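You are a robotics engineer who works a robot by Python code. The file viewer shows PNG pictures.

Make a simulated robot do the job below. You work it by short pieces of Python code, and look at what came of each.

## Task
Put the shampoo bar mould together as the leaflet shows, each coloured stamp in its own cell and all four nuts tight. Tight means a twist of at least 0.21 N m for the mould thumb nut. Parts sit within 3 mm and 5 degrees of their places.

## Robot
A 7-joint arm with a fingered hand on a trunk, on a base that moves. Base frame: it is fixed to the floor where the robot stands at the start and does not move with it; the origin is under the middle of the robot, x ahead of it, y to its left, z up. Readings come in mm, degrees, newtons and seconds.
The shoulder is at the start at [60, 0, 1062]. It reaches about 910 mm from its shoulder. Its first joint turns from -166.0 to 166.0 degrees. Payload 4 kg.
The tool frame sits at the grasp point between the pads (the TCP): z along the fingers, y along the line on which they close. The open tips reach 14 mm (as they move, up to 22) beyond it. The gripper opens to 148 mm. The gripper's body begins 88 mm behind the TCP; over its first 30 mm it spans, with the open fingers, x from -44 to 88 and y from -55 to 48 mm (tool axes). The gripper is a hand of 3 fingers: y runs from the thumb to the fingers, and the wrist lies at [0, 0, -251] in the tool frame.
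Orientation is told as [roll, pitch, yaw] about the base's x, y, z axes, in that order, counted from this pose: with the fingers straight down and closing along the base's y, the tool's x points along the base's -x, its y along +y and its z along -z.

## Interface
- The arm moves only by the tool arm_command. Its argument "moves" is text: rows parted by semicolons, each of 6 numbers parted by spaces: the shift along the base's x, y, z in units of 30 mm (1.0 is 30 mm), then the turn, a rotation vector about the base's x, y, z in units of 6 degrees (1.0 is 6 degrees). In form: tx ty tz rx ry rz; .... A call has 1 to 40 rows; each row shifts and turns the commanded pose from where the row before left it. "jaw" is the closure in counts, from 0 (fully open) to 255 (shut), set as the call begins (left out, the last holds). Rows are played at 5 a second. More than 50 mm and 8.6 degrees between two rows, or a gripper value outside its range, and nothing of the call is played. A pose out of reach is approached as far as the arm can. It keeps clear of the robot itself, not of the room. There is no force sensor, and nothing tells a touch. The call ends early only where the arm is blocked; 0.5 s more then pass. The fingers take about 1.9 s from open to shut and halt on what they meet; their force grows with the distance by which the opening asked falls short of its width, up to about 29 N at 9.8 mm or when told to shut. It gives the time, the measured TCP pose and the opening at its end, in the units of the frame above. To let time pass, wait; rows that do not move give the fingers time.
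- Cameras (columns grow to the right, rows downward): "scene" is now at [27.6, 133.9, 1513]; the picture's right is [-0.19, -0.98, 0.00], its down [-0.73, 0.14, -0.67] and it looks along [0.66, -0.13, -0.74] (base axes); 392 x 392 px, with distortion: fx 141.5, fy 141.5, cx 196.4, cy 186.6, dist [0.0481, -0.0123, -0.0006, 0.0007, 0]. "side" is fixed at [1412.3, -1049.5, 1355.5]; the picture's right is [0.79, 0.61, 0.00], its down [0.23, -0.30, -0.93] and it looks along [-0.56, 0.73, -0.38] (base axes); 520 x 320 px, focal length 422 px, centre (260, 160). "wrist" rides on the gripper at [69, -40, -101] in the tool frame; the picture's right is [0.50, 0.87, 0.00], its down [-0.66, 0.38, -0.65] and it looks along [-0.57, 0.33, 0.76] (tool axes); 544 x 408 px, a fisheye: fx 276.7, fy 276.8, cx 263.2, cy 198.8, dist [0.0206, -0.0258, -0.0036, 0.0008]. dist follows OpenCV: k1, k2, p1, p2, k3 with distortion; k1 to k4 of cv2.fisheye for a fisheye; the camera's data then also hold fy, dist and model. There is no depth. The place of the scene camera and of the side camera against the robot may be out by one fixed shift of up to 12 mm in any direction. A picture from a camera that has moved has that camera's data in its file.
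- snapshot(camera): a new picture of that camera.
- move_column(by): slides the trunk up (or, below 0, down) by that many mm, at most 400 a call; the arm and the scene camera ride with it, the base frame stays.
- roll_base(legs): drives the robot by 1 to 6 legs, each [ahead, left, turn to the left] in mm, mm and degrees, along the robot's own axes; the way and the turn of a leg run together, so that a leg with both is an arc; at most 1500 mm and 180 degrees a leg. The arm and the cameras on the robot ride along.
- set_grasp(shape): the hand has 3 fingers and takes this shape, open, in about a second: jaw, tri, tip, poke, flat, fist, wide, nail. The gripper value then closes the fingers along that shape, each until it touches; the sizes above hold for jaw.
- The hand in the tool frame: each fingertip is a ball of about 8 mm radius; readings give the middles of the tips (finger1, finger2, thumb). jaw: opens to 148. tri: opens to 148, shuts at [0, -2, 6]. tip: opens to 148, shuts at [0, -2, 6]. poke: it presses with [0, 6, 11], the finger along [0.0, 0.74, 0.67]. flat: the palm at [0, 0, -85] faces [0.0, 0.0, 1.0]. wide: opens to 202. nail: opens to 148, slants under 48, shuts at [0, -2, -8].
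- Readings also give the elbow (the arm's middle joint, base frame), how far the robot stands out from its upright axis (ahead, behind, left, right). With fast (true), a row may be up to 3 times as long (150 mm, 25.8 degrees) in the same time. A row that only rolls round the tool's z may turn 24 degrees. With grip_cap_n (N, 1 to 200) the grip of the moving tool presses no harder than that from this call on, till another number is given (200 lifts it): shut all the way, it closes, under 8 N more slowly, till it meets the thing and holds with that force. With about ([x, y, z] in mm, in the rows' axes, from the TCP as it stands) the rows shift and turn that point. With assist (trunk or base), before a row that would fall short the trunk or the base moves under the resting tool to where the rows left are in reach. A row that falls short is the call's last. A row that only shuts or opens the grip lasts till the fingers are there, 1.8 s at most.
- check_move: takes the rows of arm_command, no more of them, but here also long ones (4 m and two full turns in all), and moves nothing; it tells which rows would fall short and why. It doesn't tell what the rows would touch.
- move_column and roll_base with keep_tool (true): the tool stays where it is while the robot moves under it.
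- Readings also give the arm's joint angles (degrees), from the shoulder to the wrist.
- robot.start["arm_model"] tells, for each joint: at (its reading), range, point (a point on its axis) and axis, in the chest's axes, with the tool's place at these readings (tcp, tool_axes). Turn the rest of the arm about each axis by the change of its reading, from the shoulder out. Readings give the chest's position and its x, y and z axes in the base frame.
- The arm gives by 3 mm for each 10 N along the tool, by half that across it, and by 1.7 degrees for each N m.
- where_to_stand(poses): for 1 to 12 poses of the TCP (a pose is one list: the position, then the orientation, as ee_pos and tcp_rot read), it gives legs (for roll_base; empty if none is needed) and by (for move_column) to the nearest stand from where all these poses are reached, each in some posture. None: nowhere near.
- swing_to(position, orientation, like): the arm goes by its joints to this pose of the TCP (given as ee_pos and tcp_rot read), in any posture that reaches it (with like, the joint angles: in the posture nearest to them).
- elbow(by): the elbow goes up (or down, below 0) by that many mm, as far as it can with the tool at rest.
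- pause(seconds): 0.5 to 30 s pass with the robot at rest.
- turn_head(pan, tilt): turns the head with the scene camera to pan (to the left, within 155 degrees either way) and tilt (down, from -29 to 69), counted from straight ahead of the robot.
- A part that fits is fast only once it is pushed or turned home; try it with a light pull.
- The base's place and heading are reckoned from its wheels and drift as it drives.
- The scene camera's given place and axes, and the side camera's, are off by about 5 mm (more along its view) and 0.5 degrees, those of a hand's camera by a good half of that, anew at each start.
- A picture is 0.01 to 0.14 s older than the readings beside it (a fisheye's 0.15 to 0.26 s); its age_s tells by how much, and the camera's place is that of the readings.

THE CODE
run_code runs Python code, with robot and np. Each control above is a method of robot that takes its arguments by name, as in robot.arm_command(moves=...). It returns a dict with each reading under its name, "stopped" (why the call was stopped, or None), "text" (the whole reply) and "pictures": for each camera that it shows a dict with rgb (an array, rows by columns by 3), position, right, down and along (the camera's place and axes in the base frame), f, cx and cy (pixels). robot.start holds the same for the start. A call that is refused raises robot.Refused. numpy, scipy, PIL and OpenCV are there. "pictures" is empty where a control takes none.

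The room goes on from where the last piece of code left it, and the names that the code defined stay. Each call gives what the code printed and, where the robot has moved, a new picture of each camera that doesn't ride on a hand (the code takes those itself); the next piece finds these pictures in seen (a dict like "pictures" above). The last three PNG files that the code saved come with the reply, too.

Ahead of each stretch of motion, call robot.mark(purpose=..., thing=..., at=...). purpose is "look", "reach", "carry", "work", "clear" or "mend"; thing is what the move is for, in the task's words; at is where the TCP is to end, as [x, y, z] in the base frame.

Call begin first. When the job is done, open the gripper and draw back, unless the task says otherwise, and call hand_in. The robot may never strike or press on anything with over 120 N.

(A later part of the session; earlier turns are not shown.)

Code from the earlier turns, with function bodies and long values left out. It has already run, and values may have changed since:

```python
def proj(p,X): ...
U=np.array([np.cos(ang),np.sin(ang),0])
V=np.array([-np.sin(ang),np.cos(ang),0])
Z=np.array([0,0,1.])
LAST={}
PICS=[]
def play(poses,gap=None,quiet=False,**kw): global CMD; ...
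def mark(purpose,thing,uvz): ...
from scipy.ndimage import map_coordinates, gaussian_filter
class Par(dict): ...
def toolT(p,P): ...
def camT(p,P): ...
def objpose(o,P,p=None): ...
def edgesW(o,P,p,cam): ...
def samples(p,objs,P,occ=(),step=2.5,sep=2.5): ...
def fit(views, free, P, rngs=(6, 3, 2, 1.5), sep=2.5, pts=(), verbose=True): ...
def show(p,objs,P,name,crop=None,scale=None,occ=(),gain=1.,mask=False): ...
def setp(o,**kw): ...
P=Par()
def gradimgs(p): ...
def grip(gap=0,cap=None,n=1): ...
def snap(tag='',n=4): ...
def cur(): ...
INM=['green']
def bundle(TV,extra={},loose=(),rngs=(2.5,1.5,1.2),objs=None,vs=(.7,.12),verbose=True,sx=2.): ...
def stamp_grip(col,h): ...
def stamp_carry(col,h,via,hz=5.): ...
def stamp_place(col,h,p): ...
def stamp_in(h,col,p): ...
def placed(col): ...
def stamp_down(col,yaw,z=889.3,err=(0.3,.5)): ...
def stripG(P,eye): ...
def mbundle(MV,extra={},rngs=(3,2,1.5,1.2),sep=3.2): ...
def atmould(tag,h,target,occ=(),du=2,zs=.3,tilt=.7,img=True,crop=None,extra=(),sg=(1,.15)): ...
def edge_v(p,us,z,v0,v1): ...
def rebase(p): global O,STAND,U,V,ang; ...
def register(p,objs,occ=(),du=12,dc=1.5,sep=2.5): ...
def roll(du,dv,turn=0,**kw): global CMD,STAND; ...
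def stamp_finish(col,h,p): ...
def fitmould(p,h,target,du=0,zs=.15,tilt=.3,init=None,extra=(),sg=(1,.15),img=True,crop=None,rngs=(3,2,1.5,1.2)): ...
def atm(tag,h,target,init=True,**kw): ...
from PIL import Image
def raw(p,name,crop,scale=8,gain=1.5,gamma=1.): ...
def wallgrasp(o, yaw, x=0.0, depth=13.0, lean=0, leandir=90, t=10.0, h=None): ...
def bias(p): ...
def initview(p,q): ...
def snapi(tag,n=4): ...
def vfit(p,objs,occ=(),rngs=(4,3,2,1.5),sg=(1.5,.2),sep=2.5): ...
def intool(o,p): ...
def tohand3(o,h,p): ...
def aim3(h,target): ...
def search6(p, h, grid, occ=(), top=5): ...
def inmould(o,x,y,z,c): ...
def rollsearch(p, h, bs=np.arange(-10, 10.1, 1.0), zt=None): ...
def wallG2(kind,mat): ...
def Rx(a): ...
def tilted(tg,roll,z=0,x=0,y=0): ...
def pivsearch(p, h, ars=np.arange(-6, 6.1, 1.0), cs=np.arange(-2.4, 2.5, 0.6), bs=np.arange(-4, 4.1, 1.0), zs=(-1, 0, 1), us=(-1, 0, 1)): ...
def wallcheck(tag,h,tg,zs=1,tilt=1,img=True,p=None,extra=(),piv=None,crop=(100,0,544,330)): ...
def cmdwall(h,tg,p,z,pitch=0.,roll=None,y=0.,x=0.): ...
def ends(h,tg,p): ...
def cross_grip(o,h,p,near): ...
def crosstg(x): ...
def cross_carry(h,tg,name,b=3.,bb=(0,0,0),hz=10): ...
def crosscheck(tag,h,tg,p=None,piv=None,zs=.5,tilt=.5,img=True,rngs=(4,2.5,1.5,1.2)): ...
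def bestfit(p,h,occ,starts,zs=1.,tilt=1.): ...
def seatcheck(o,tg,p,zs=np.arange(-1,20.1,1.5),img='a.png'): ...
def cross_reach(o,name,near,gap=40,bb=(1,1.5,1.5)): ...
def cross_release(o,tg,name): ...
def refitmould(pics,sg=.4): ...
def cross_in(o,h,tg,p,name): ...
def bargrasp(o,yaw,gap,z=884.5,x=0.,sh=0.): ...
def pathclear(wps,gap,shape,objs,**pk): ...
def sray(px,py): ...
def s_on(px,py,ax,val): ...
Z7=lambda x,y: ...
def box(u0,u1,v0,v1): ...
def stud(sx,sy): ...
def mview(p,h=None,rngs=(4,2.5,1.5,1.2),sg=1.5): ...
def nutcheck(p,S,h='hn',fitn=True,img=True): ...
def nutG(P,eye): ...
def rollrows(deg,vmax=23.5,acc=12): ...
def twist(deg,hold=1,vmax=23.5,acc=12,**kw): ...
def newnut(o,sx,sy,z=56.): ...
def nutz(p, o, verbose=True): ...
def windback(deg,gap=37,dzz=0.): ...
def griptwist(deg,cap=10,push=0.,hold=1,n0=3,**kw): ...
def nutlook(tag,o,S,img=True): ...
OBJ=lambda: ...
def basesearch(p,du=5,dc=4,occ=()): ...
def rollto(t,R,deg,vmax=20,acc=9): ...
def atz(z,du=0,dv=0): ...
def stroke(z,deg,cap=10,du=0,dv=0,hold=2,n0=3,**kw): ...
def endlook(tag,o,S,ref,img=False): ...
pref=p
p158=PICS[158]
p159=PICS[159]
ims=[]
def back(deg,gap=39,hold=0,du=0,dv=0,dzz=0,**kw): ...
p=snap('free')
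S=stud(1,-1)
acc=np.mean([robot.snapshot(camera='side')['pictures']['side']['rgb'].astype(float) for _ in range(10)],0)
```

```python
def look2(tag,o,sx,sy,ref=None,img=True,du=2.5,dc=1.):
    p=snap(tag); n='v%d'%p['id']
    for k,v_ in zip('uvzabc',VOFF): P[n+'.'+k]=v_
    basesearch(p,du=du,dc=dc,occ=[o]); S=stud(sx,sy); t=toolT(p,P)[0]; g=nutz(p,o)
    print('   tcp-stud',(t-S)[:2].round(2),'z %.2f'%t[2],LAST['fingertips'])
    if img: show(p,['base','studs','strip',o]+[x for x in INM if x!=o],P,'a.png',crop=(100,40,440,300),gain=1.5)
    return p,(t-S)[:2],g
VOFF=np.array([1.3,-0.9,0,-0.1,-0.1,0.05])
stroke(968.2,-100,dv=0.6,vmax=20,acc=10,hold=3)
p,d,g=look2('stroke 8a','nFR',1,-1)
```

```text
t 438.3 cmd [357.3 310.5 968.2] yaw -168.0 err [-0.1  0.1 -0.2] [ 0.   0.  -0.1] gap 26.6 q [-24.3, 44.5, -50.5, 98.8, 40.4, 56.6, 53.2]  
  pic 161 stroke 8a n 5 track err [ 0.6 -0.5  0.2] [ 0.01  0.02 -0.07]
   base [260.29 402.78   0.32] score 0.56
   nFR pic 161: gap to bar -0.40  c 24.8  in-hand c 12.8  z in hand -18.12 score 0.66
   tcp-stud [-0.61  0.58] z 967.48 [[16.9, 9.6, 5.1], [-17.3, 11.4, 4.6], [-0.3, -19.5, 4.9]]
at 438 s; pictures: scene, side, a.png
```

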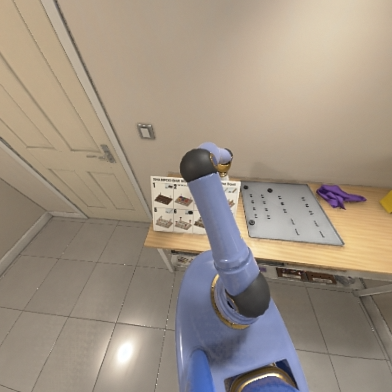

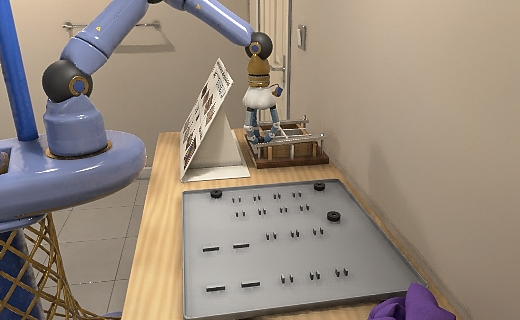

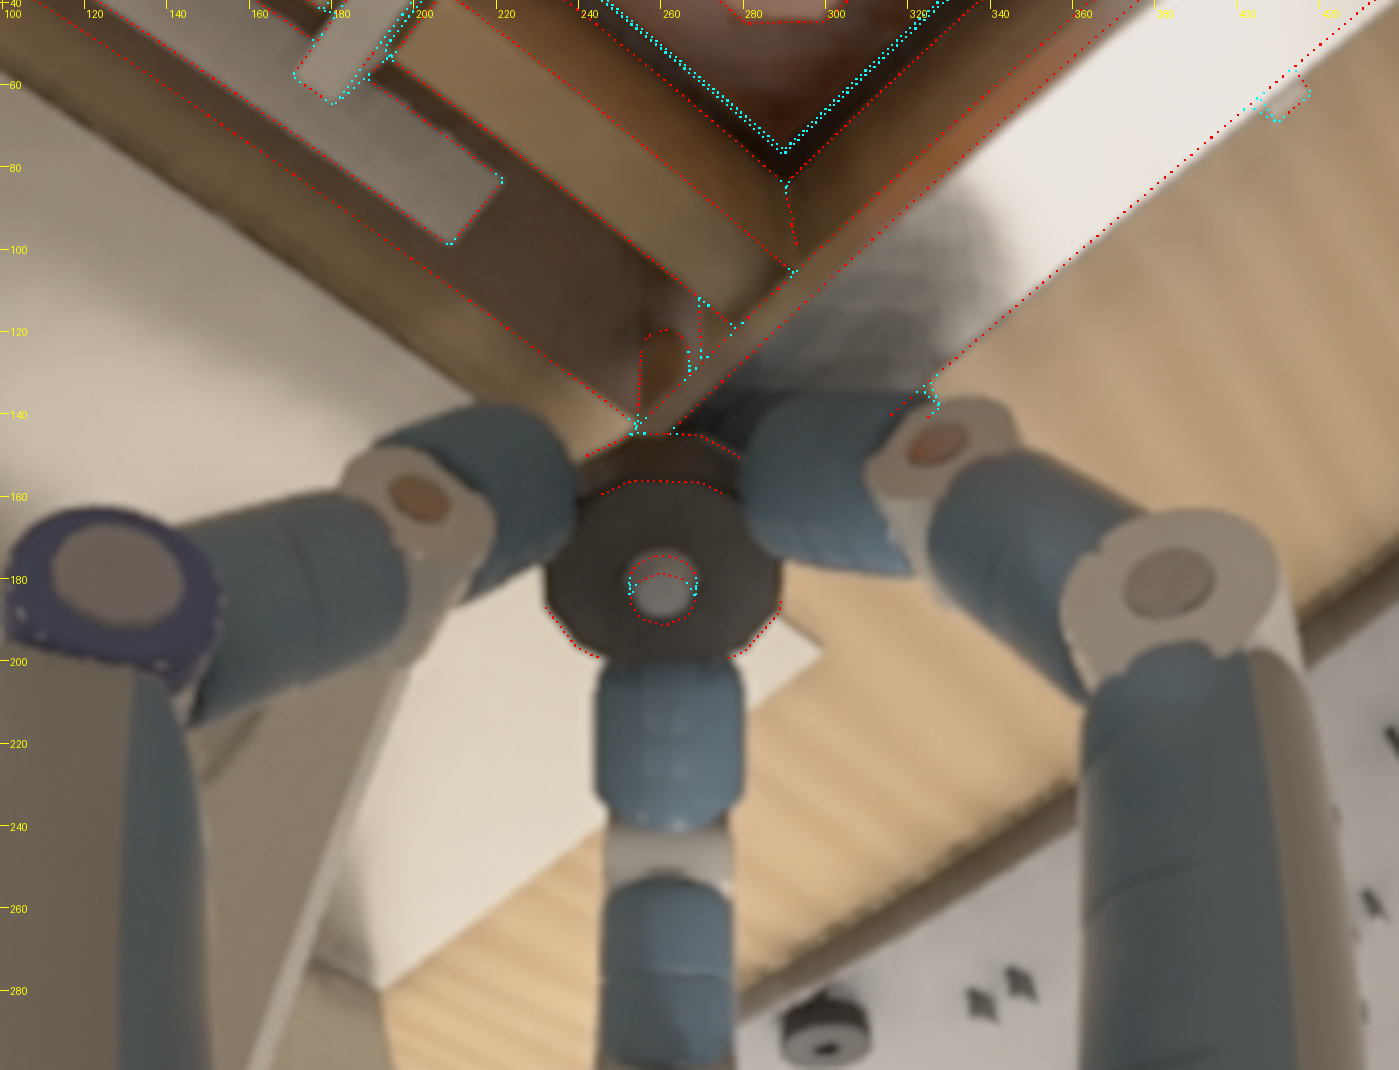

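```python
def blob(p):
    a=p['rgb'].astype(float).mean(2); h=proj(camT(p,P),np.array([stud(1,-1)+[0,0,64]]))[0]; x=int(round(h[0])); col=a[:,x-2:x+3].mean(1)
    return np.round(col[int(h[1])-14:int(h[1])+14]).astype(int)
for i in (157,158,160,161): print(i,PICS[i]['rgb'].astype(float).mean(2)[168:196,258:263].mean(1).round().astype(int))
twist(-56,hold=3,vmax=16,acc=9)
p,d,g=look2('stroke 8b','nFR',1,-1,img=False)
twist(-56,hold=3,vmax=16,acc=9)
p,d,g=look2('stroke 8c','nFR',1,-1)
for i in (162,163): print(i,PICS[i]['rgb'].astype(float).mean(2)[168:196,258:263].mean(1).round().astype(int))
```

```text
157 [26 26 26 26 25 26 26 27 33 41 48 54 64 74 77 76 75 75 75 76 75 65 45 22 16 20 22 22]
158 [23 23 23 23 23 22 22 25 33 42 47 49 52 58 64 66 66 65 65 65 65 62 50 29 18 18 19 19]
160 [26 26 26 26 26 26 27 38 59 73 77 79 81 82 83 83 84 85 86 87 87 83 70 50 38 37 38 38]
161 [21 21 21 20 21 30 43 50 51 52 54 59 64 67 67 67 68 69 69 70 64 47 28 22 23 24 24 25]
t 440.0 cmd [357.3 310.5 968.2] yaw 136.0 err [ 0.5  0.1 -0.6] [-0.07 -0.07  0.3 ] gap 26.7 q [-30.0, 50.8, -61.2, 98.8, 50.1, 62.2, 102.4]  
  pic 162 stroke 8b n 5 track err [ 0.7 -0.1  0.2] [-0.01 -0.02  0.29]
   base [259.21 402.63   0.46] score 0.61
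   nFR pic 162: gap to bar 0.68  c 7.1  in-hand c -9.2  z in hand -17.49 score 0.66
   tcp-stud [0.32 0.91] z 967.94 [[17.2, 9.0, 5.5], [-17.3, 11.4, 4.6], [-0.3, -19.5, 4.9]]
t 441.7 cmd [357.3 310.5 968.2] yaw 80.0 err [ 2.6 -2.1  0.2] [0.  0.  0.1] gap 27.3 q [-33.8, 57.5, -70.1, 99.1, 58.5, 68.2, 153.3]  
  pic 163 stroke 8c n 5 track err [ 2.3 -1.5  0.2] [ 0.07 -0.09  0.16]
   base [259.52 402.63   0.36] score 0.53
   nFR pic 163: gap to bar 1.22  c 24.0  in-hand c 3.8  z in hand -17.17 score 0.63
   tcp-stud [ 1.83 -0.33] z 968.16 [[17.0, 6.8, 4.6], [-16.6, 12.2, 4.7], [-0.3, -19.5, 4.9]]
162 [24 24 24 23 24 33 48 59 62 63 65 69 75 79 81 81 80 81 81 82 79 63 40 26 24 24 24 24]
163 [21 21 21 20 19 19 21 30 44 55 59 60 60 63 66 68 68 68 68 67 67 63 53 37 23 19 18 18]
at 442 s; pictures: scene, side, a.png
```

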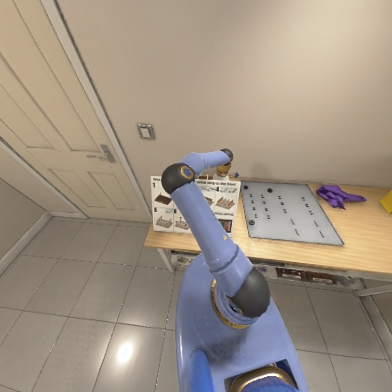

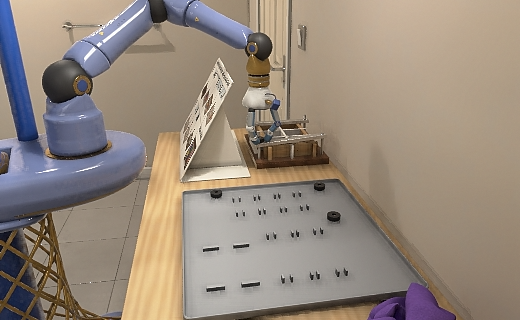

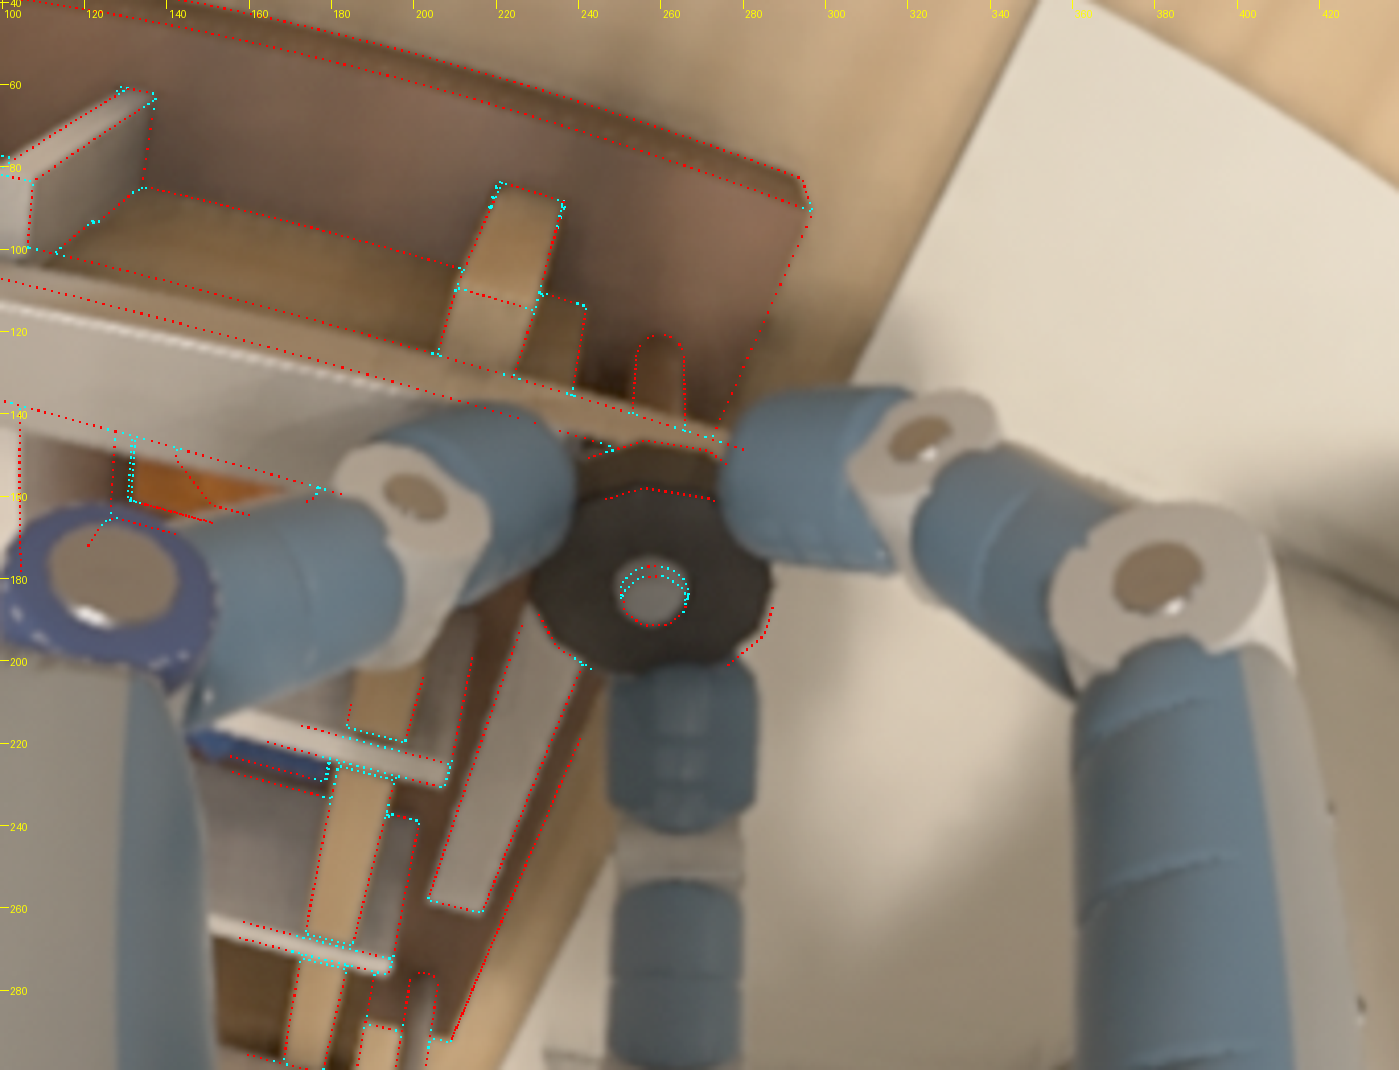

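```python
barA0={k:P['barA.'+k] for k in 'uvzabc'}; print(barA0,{k:round(P[k],2) for k in P if k.startswith('cross') or k.startswith('bar.') or k.startswith('long')})
def bartilt(p,o='barA',occ=(),grid=np.arange(-1,4.1,.25),piv=-72):
    # bar pivoting about the front wall's outer edge
    G=gradimgs(p); cam=camT(p,P); res=[]; u0=P[o+'.u']
    allo,A,k=samples(p,[o],P,occ,sep=0); A=A[k]; A=A[A[:,0]==0]; n=np.stack([-A[:,6],A[:,5]],1); E=edgesW(o,P,p,cam); ix=A[:,1].astype(int); X=E[ix,0]+A[:,2:3]*(E[ix,1]-E[ix,0]); t,R=objpose(o,P,p); Xl=(X-t)@R
    for a in grid:
      for du in (-1,-.5,0,.5,1):
        Q=Par(P); Q[o+'.a']=a; Q[o+'.b']=0; Q[o+'.z']=40.4+abs(piv)*np.tan(np.radians(abs(a))); Q[o+'.u']=np.sign(u0)*P['mb.sx']+du
        t2,R2=objpose(o,Q,p); uv=proj(cam,Xl@R2.T+t2); g=[map_coordinates(x,[uv[:,1],uv[:,0]],order=1) for x in G]
        e=np.sqrt(np.maximum(g[0]*n[:,0]**2+2*g[1]*n[:,0]*n[:,1]+g[2]*n[:,1]**2,0)); res.append((round((e/(e+.04)).mean(),3),a,du))
    res.sort(reverse=True); print('   pic',p['id'],res[:3]); return res[0]
acc=np.mean([robot.snapshot(camera='side')['pictures']['side']['rgb'].astype(float) for _ in range(10)],0)
Image.fromarray(np.clip(acc[115:170,235:335]*1.3,0,255).astype(np.uint8)).resize((1400,770),Image.BICUBIC).save('c.png')
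r_=bartilt(p,occ=['nFR'])
setp('barA',a=r_[1],b=0,z=40.4+72*np.tan(np.radians(r_[1])),u=P['mb.sx']+r_[2])
fit([(p,['barA'],['nFR'])],{'barA.u':1,'barA.z':1,'barA.a':1,'barA.c':.3},P,rngs=(2,1.5))
show(p,['base','studs','strip','nFR']+INM,P,'a.png',crop=(0,30,320,260),gain=1.5)
show(PICS[162],['base','studs','strip','nFR']+INM,P,'b.png',crop=(0,0,420,260),gain=1.5)
```

```text
{'u': 99.50902929031096, 'v': 0.21414120569994108, 'z': 40.557241280949874, 'a': -0.4313374229035463, 'b': 0.0025232326231350633, 'c': 90.01572690897318} {'bar.l': 212.69, 'bar.w': 18.15, 'bar.t': 9.84, 'bar.hs': 189.0, 'bar.hr': 5.2, 'cross.l': 160.81, 'cross.h': 39.63, 'cross.sd': 17.51, 'cross.sw': 10.79, 'cross.sn': 6.77, 'cross.so': 66.31, 'long.l': 236.22, 'long.h': 45.02, 'long.sd': 22.74, 'long.sw': 10.81, 'long.sn': 7.03, 'long.so': 98.45, 'long.si': 32.2, 'long.ch': 1.47, 'long.cz': 2.38, 'cross.ch': 1.47, 'cross.cz': 2.38}
   pic 163 [(np.float64(0.602), np.float64(4.0), 0), (np.float64(0.58), np.float64(3.75), -0.5), (np.float64(0.579), np.float64(4.0), -0.5)]
med res ['163:0.13(261)']
 barA: u=100.08(0.19) z=47.61(0.33) a=4.52(0.35) c=90.20(0.20)
at 442 s; pictures: c.png, a.png, b.png
```

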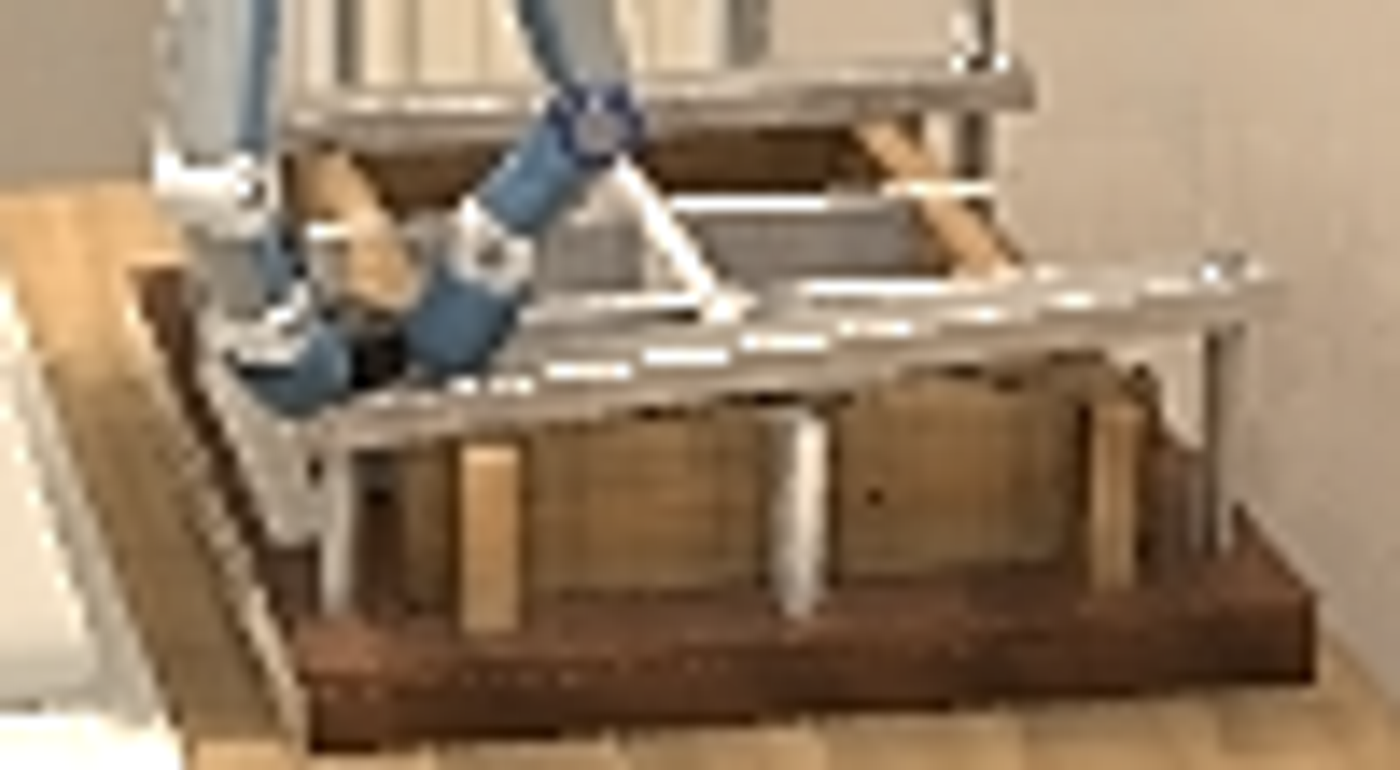

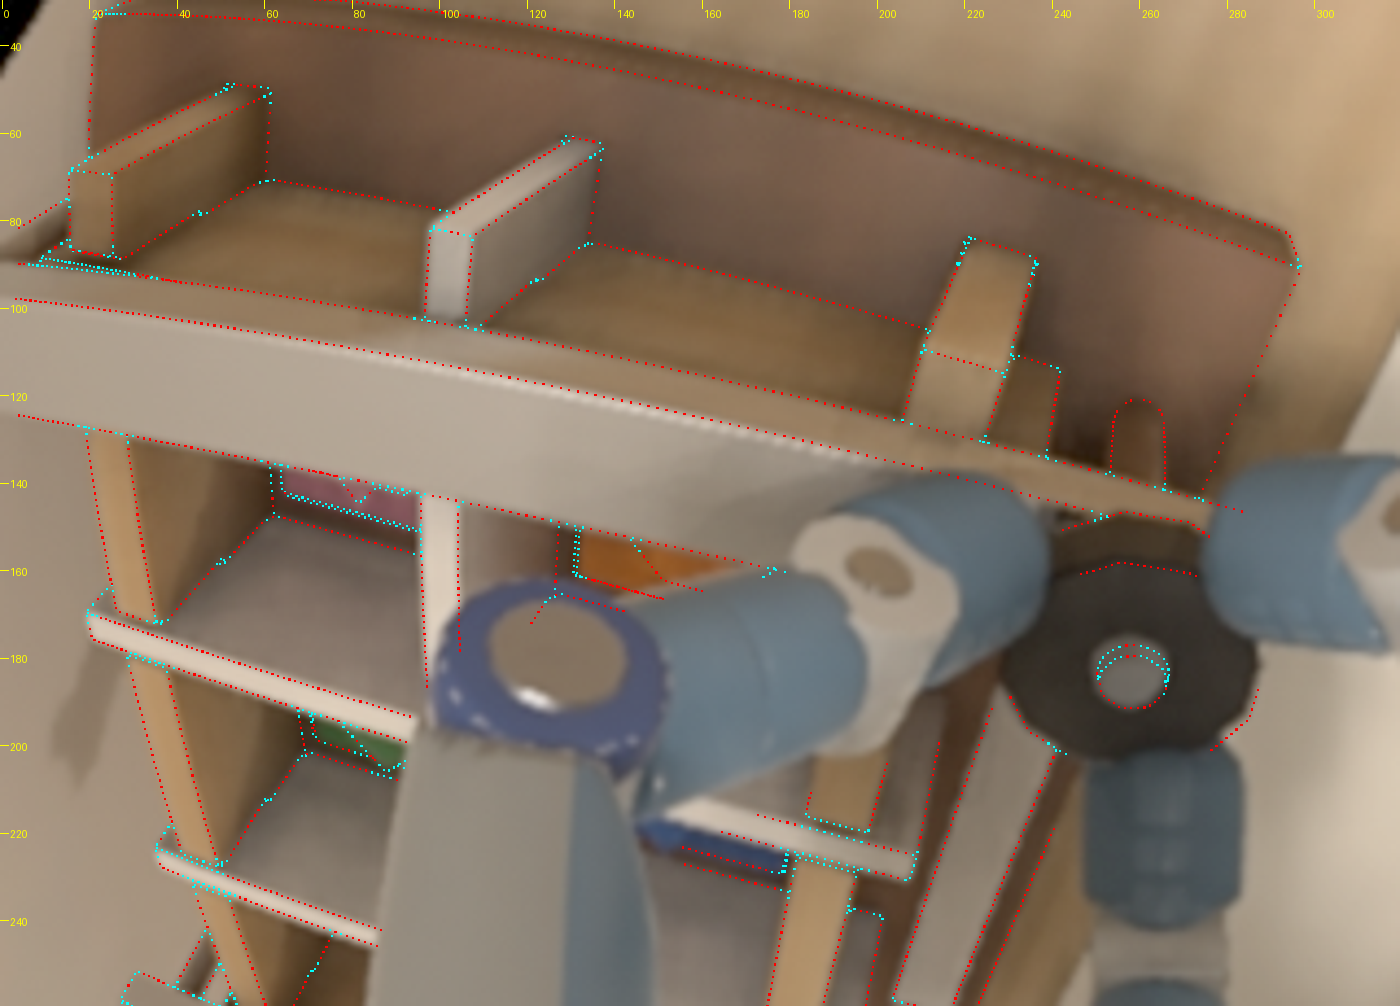

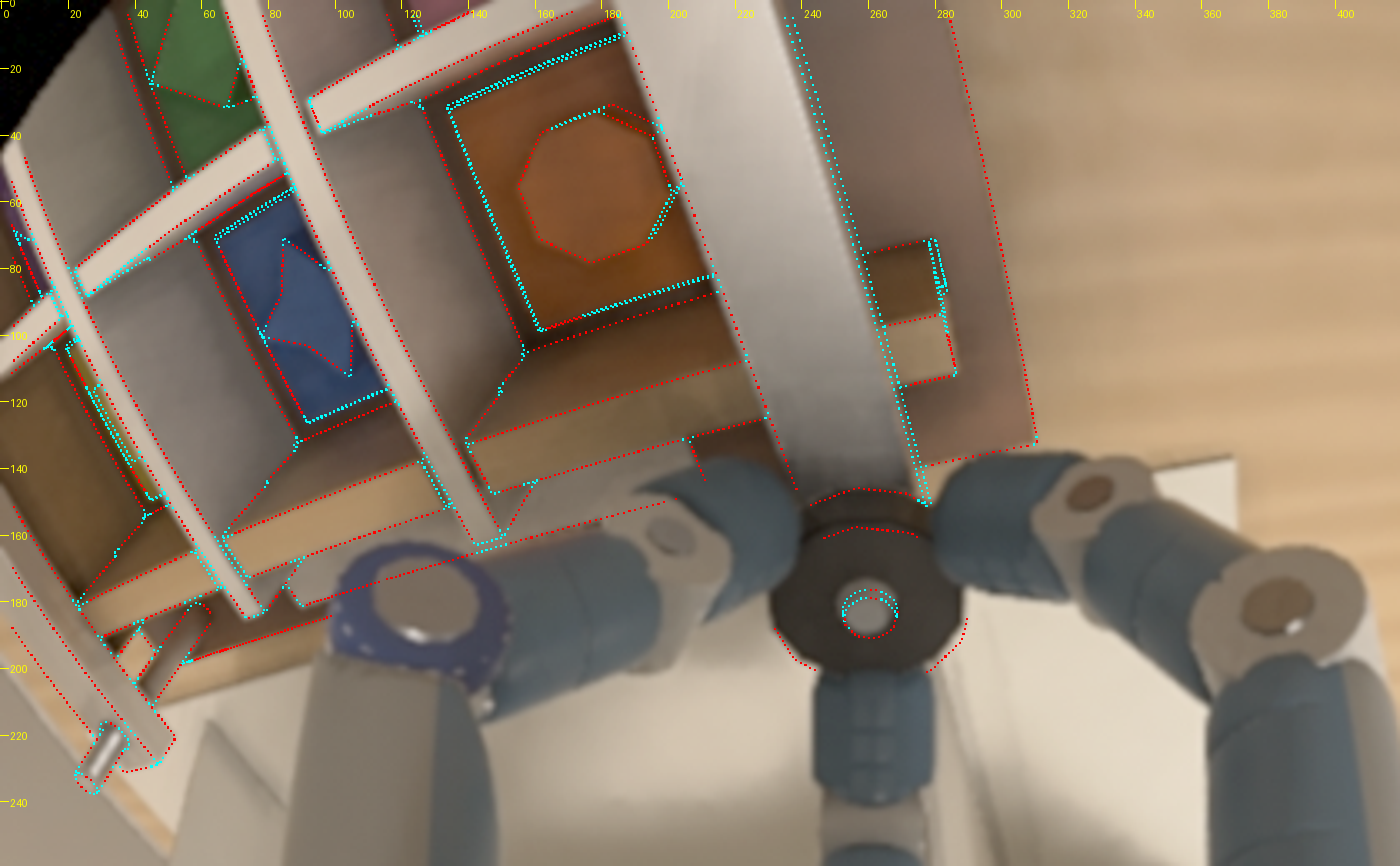

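```python
for i in (160,161,162,163):
    q=PICS[i]; basesearch(q,du=1.5,dc=.5,occ=['nFR','barA'] if False else ['nFR']) if False else None
    b_={160:(260.01,403.09,.18),161:(260.29,402.78,.32),162:(259.21,402.63,.46),163:(259.52,402.63,.36)}[i]; setp('base',u=b_[0],v=b_[1],c=b_[2])
    setp('barA',a=2,z=43.2,u=99.3,c=90.05)
    bartilt(q,occ=['nFR'],grid=np.arange(-.5,6.1,.25),piv=-80.4)
```

```text
pic 160 [(np.float64(0.623), np.float64(0.5), 0.5), (np.float64(0.622), np.float64(0.25), 0.5), (np.float64(0.621), np.float64(0.75), 0.5)]
   pic 161 [(np.float64(0.666), np.float64(2.25), 0.5), (np.float64(0.663), np.float64(2.5), 0.5), (np.float64(0.661), np.float64(2.0), 0.5)]
   pic 162 [(np.float64(0.681), np.float64(5.25), 0.5), (np.float64(0.681), np.float64(5.0), 0.5), (np.float64(0.681), np.float64(4.75), 0.5)]
   pic 163 [(np.float64(0.647), np.float64(5.0), 1), (np.float64(0.644), np.float64(4.5), 0.5), (np.float64(0.643), np.float64(4.75), 1)]
at 442 s; pictures: none, as the robot has not moved
```

```python
mark('mend','thumb nut 1 (front right)',cur()[:3])
setp('base',u=259.6,v=402.7,c=.36)
twist(185,hold=3,vmax=16,acc=8)
setp('barA',a=0.,z=40.4,u=99.4,c=90.05)
p,d,g=look2('backed off','nFR',1,-1)
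bartilt(p,occ=['nFR'],grid=np.arange(-.5,6.1,.25),piv=-80.4)
def sideshot(name='c.png',crop=(235,115,335,170),gain=1.3):
    x0,y0,x1,y1=crop; acc=np.mean([robot.snapshot(camera='side')['pictures']['side']['rgb'].astype(float) for _ in range(10)],0)
    s_=1400//(x1-x0); Image.fromarray(np.clip(acc[y0:y1,x0:x1]*gain,0,255).astype(np.uint8)).resize(((x1-x0)*s_,(y1-y0)*s_),Image.BICUBIC).save(name); return acc
_=sideshot()
```

```text
t 445.0 cmd [357.3 310.5 968.2] yaw -95.0 err [ 2.6 -0.7  0.3] [ 0.3  -0.02  0.5 ] gap 26.7 q [-13.6, 37.9, -34.2, 99.2, 26.4, 50.8, -10.5]  
  pic 164 backed off n 5 track err [3.5 0.  0.7] [ 0.29 -0.01  0.39]
   base [259.25 402.88   0.35] score 0.61
   nFR pic 164: gap to bar 1.30  c 24.6  in-hand c -0.8  z in hand -16.85 score 0.66
   tcp-stud [3.28 0.92] z 967.92 [[19.6, 11.4, 5.7], [-15.0, 9.0, 4.8], [-0.1, -21.2, 5.0]]
   pic 164 [(np.float64(0.439), np.float64(3.5), 0), (np.float64(0.437), np.float64(3.75), 0), (np.float64(0.437), np.float64(3.5), 0.5)]
at 445 s; pictures: scene, side, a.png, c.png
```

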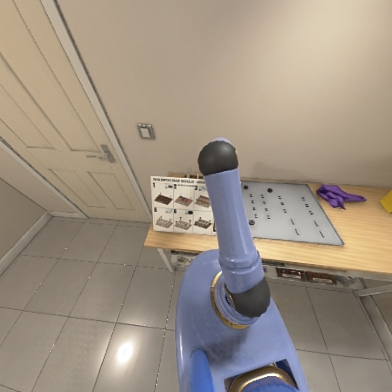

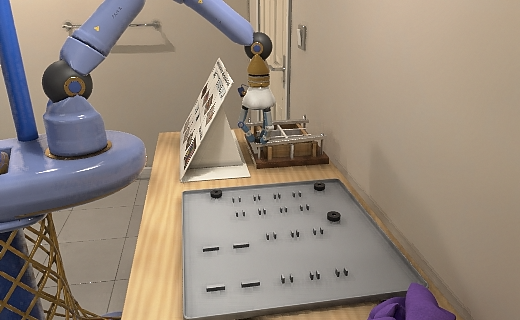

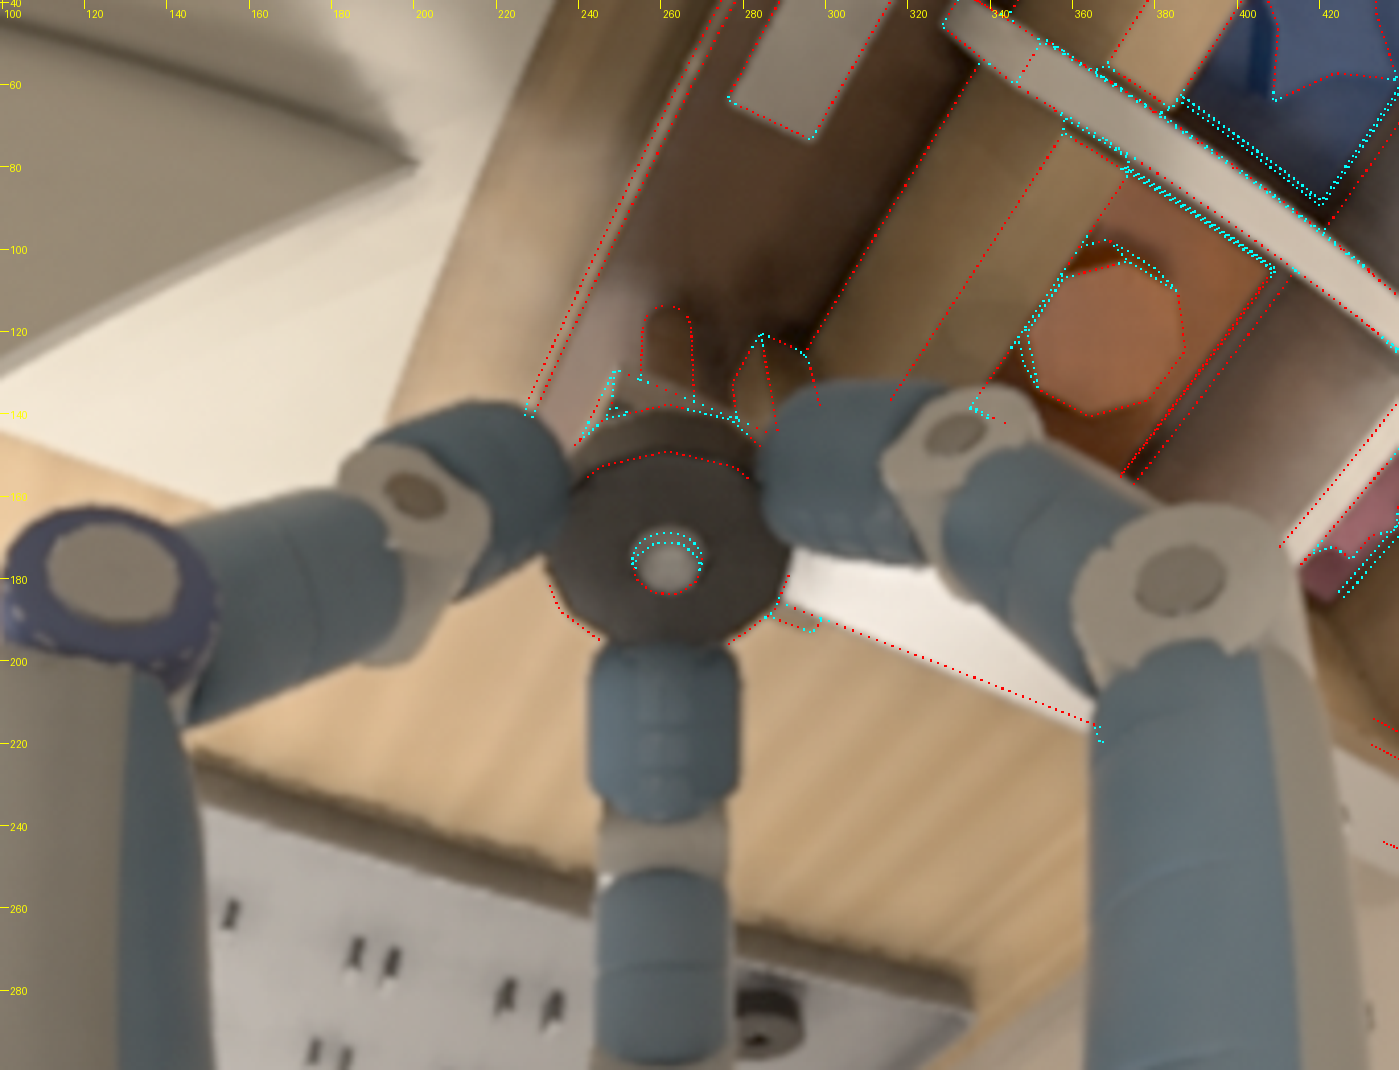

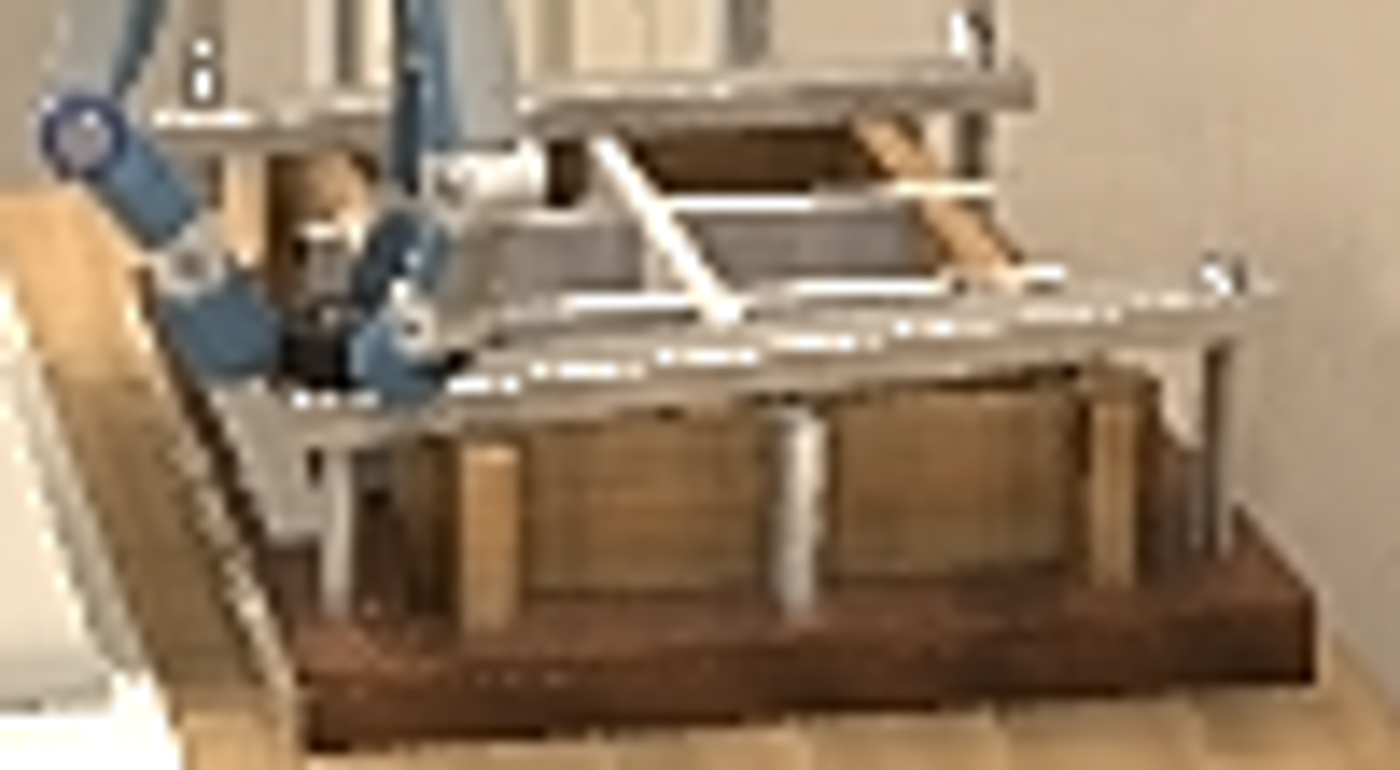

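```python
def protr(p,x0,y0):
    a=(p['rgb'].astype(float).mean(2)/255)**2.2
    # centre column of the bright stud
    win=a[int(y0)-6:int(y0)+7,int(x0)-12:int(x0)+13]; bg=np.percentile(win,8); w_=np.clip(win-bg,0,None); w_=np.where(w_>.35*w_.max(),1,0)
    xc=int(x0)-12+(w_.sum(0)*np.arange(25)).sum()/w_.sum()
    ys=np.arange(y0-16,y0+16,.05); col=np.mean([map_coordinates(a,[ys,ys*0+xc+d],order=3) for d in (-1,0,1)],0); g=np.gradient(gaussian_filter(col**(1/2.2),8))
    m=len(ys)//2; i0=g[:m-40].argmax(); i1=m+g[m:].argmin()
    cam=camT(p,P); t,R=toolT(p,P)
    return round(xc,1),round(ys[i0],2),round(ys[i1],2),round(ys[i1]-ys[i0],2)
for i,(x,y) in {157:(260,184),158:(259,184),159:(264,172),160:(262,183),161:(260,182),162:(259,182),163:(257,183),164:(262,175)}.items(): print(i,protr(PICS[i],x,y))
ims=[]
for i in (160,161,162,163,164):
    q=PICS[i]; a=np.clip(q['rgb'][130:215,220:305].astype(float)/255*2.4,0,1)
    ims.append(np.array(Image.fromarray((a*255).astype(np.uint8)).resize((510,510),Image.BICUBIC)))
Image.fromarray(np.vstack([np.hstack(ims[:3]),np.hstack(ims[3:]+[ims[0]*0])])).save('b.png')
```

```text
157 (np.float64(259.8), np.float64(179.75), np.float64(190.4), np.float64(10.65))
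158 (np.float64(259.4), np.float64(175.9), np.float64(190.6), np.float64(14.7))
159 (np.float64(263.5), np.float64(163.2), np.float64(179.8), np.float64(16.6))
160 (np.float64(261.5), np.float64(175.4), np.float64(190.7), np.float64(15.3))
161 (np.float64(261.1), np.float64(173.3), np.float64(189.05), np.float64(15.75))
162 (np.float64(260.1), np.float64(173.4), np.float64(189.55), np.float64(16.15))
163 (np.float64(257.8), np.float64(175.05), np.float64(191.45), np.float64(16.4))
164 (np.float64(262.0), np.float64(167.55), np.float64(183.4), np.float64(15.85))
at 445 s; pictures: b.png
```

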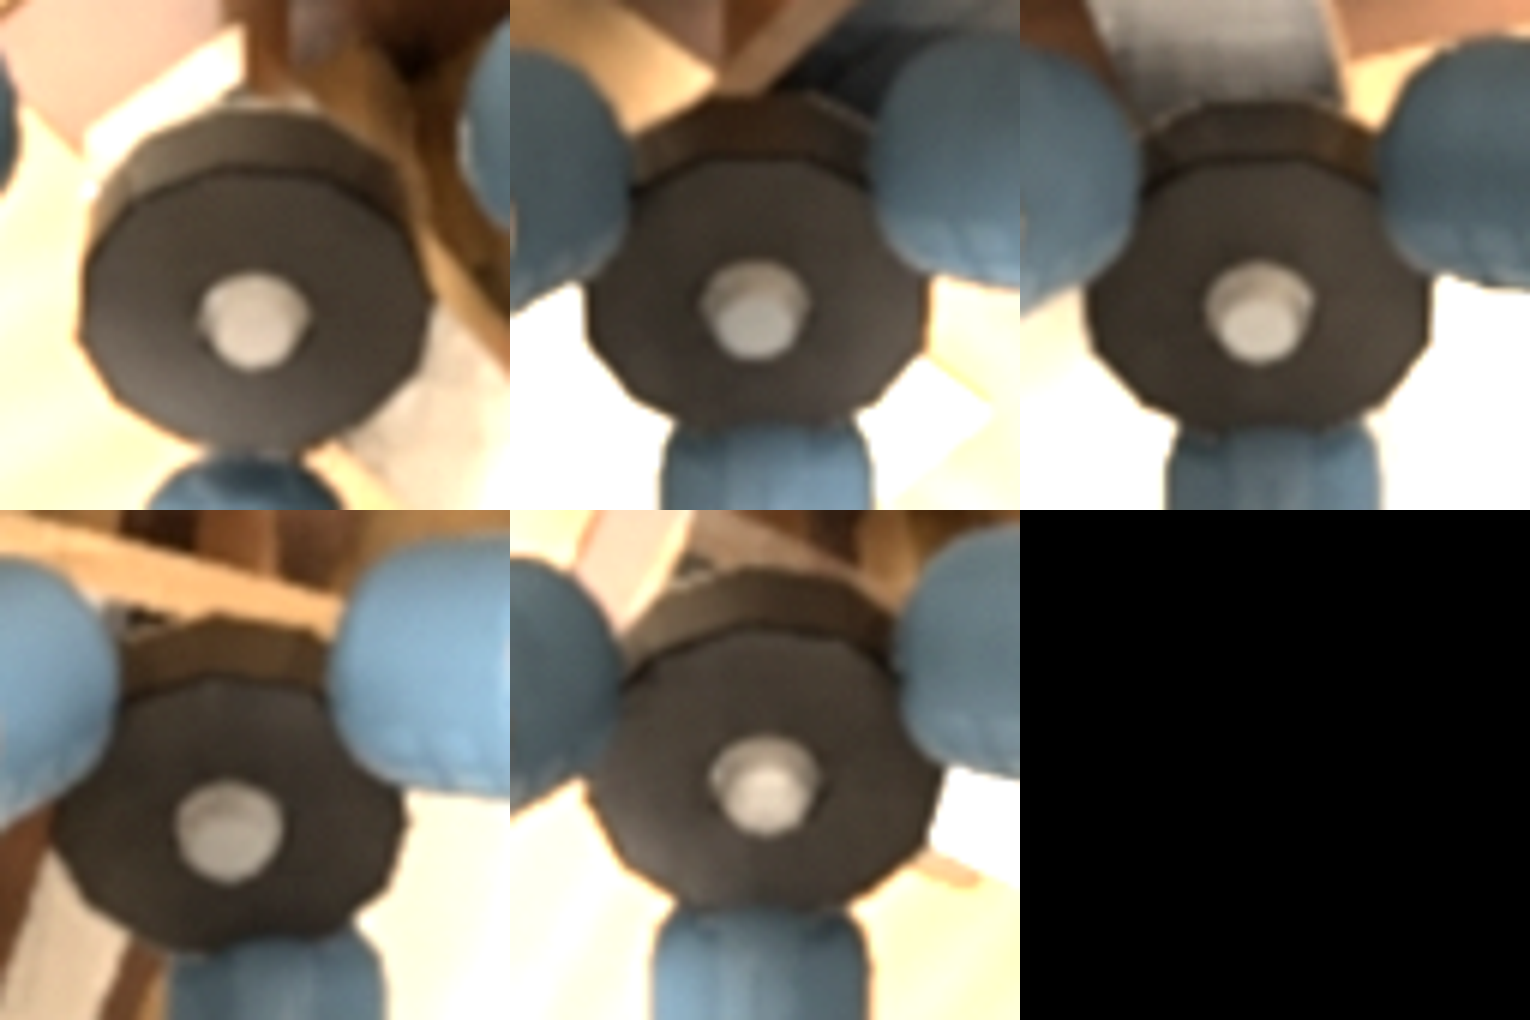

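```python
grip(41,n=3)
p=snap('released'); n='v%d'%p['id']
for k,v_ in zip('uvzabc',VOFF): P[n+'.'+k]=v_
basesearch(p,du=3,dc=1,occ=['nFR']); S=stud(1,-1); print(S,toolT(p,P)[0]); nutz(p,'nFR')
bartilt(p,occ=['nFR'],grid=np.arange(-.5,6.1,.25),piv=-80.4)
show(p,['base','studs','strip','nFR']+INM,P,'a.png',crop=(120,40,480,300),gain=1.5)
_=sideshot()
h=proj(camT(p,P),np.array([S+[0,0,64.5]]))[0]; print(protr(p,*h))
```

```text
t 446.6 cmd [357.3 310.5 968.2] yaw -95.0 err [ 1.2 -0.8 -1.2] [ 0.1  -0.01  0.1 ] gap 42.3 q [-13.8, 38.0, -34.2, 99.2, 26.5, 50.8, -10.1]  
   tips [[25.2, 14.0, 5.7], [-24.8, 14.2, 5.7], [-0.1, -28.2, 6.2]]
  pic 165 released n 4 track err [ 1.8 -0.9 -0. ] [ 0.21 -0.02  0.13]
   base [259.93 402.62   0.29] score 0.61
[359.37 308.33 899.52] [360.42 308.73 966.96]
   nFR pic 165: gap to bar 0.85  c 25.7  in-hand c 0.6  z in hand -16.34 score 0.70
   pic 165 [(np.float64(0.459), np.float64(3.5), 0), (np.float64(0.457), np.float64(3.5), 0.5), (np.float64(0.457), np.float64(3.25), 0.5)]
(np.float64(260.2), np.float64(172.76), np.float64(188.11), np.float64(15.35))
at 447 s; pictures: scene, side, a.png, c.png
```

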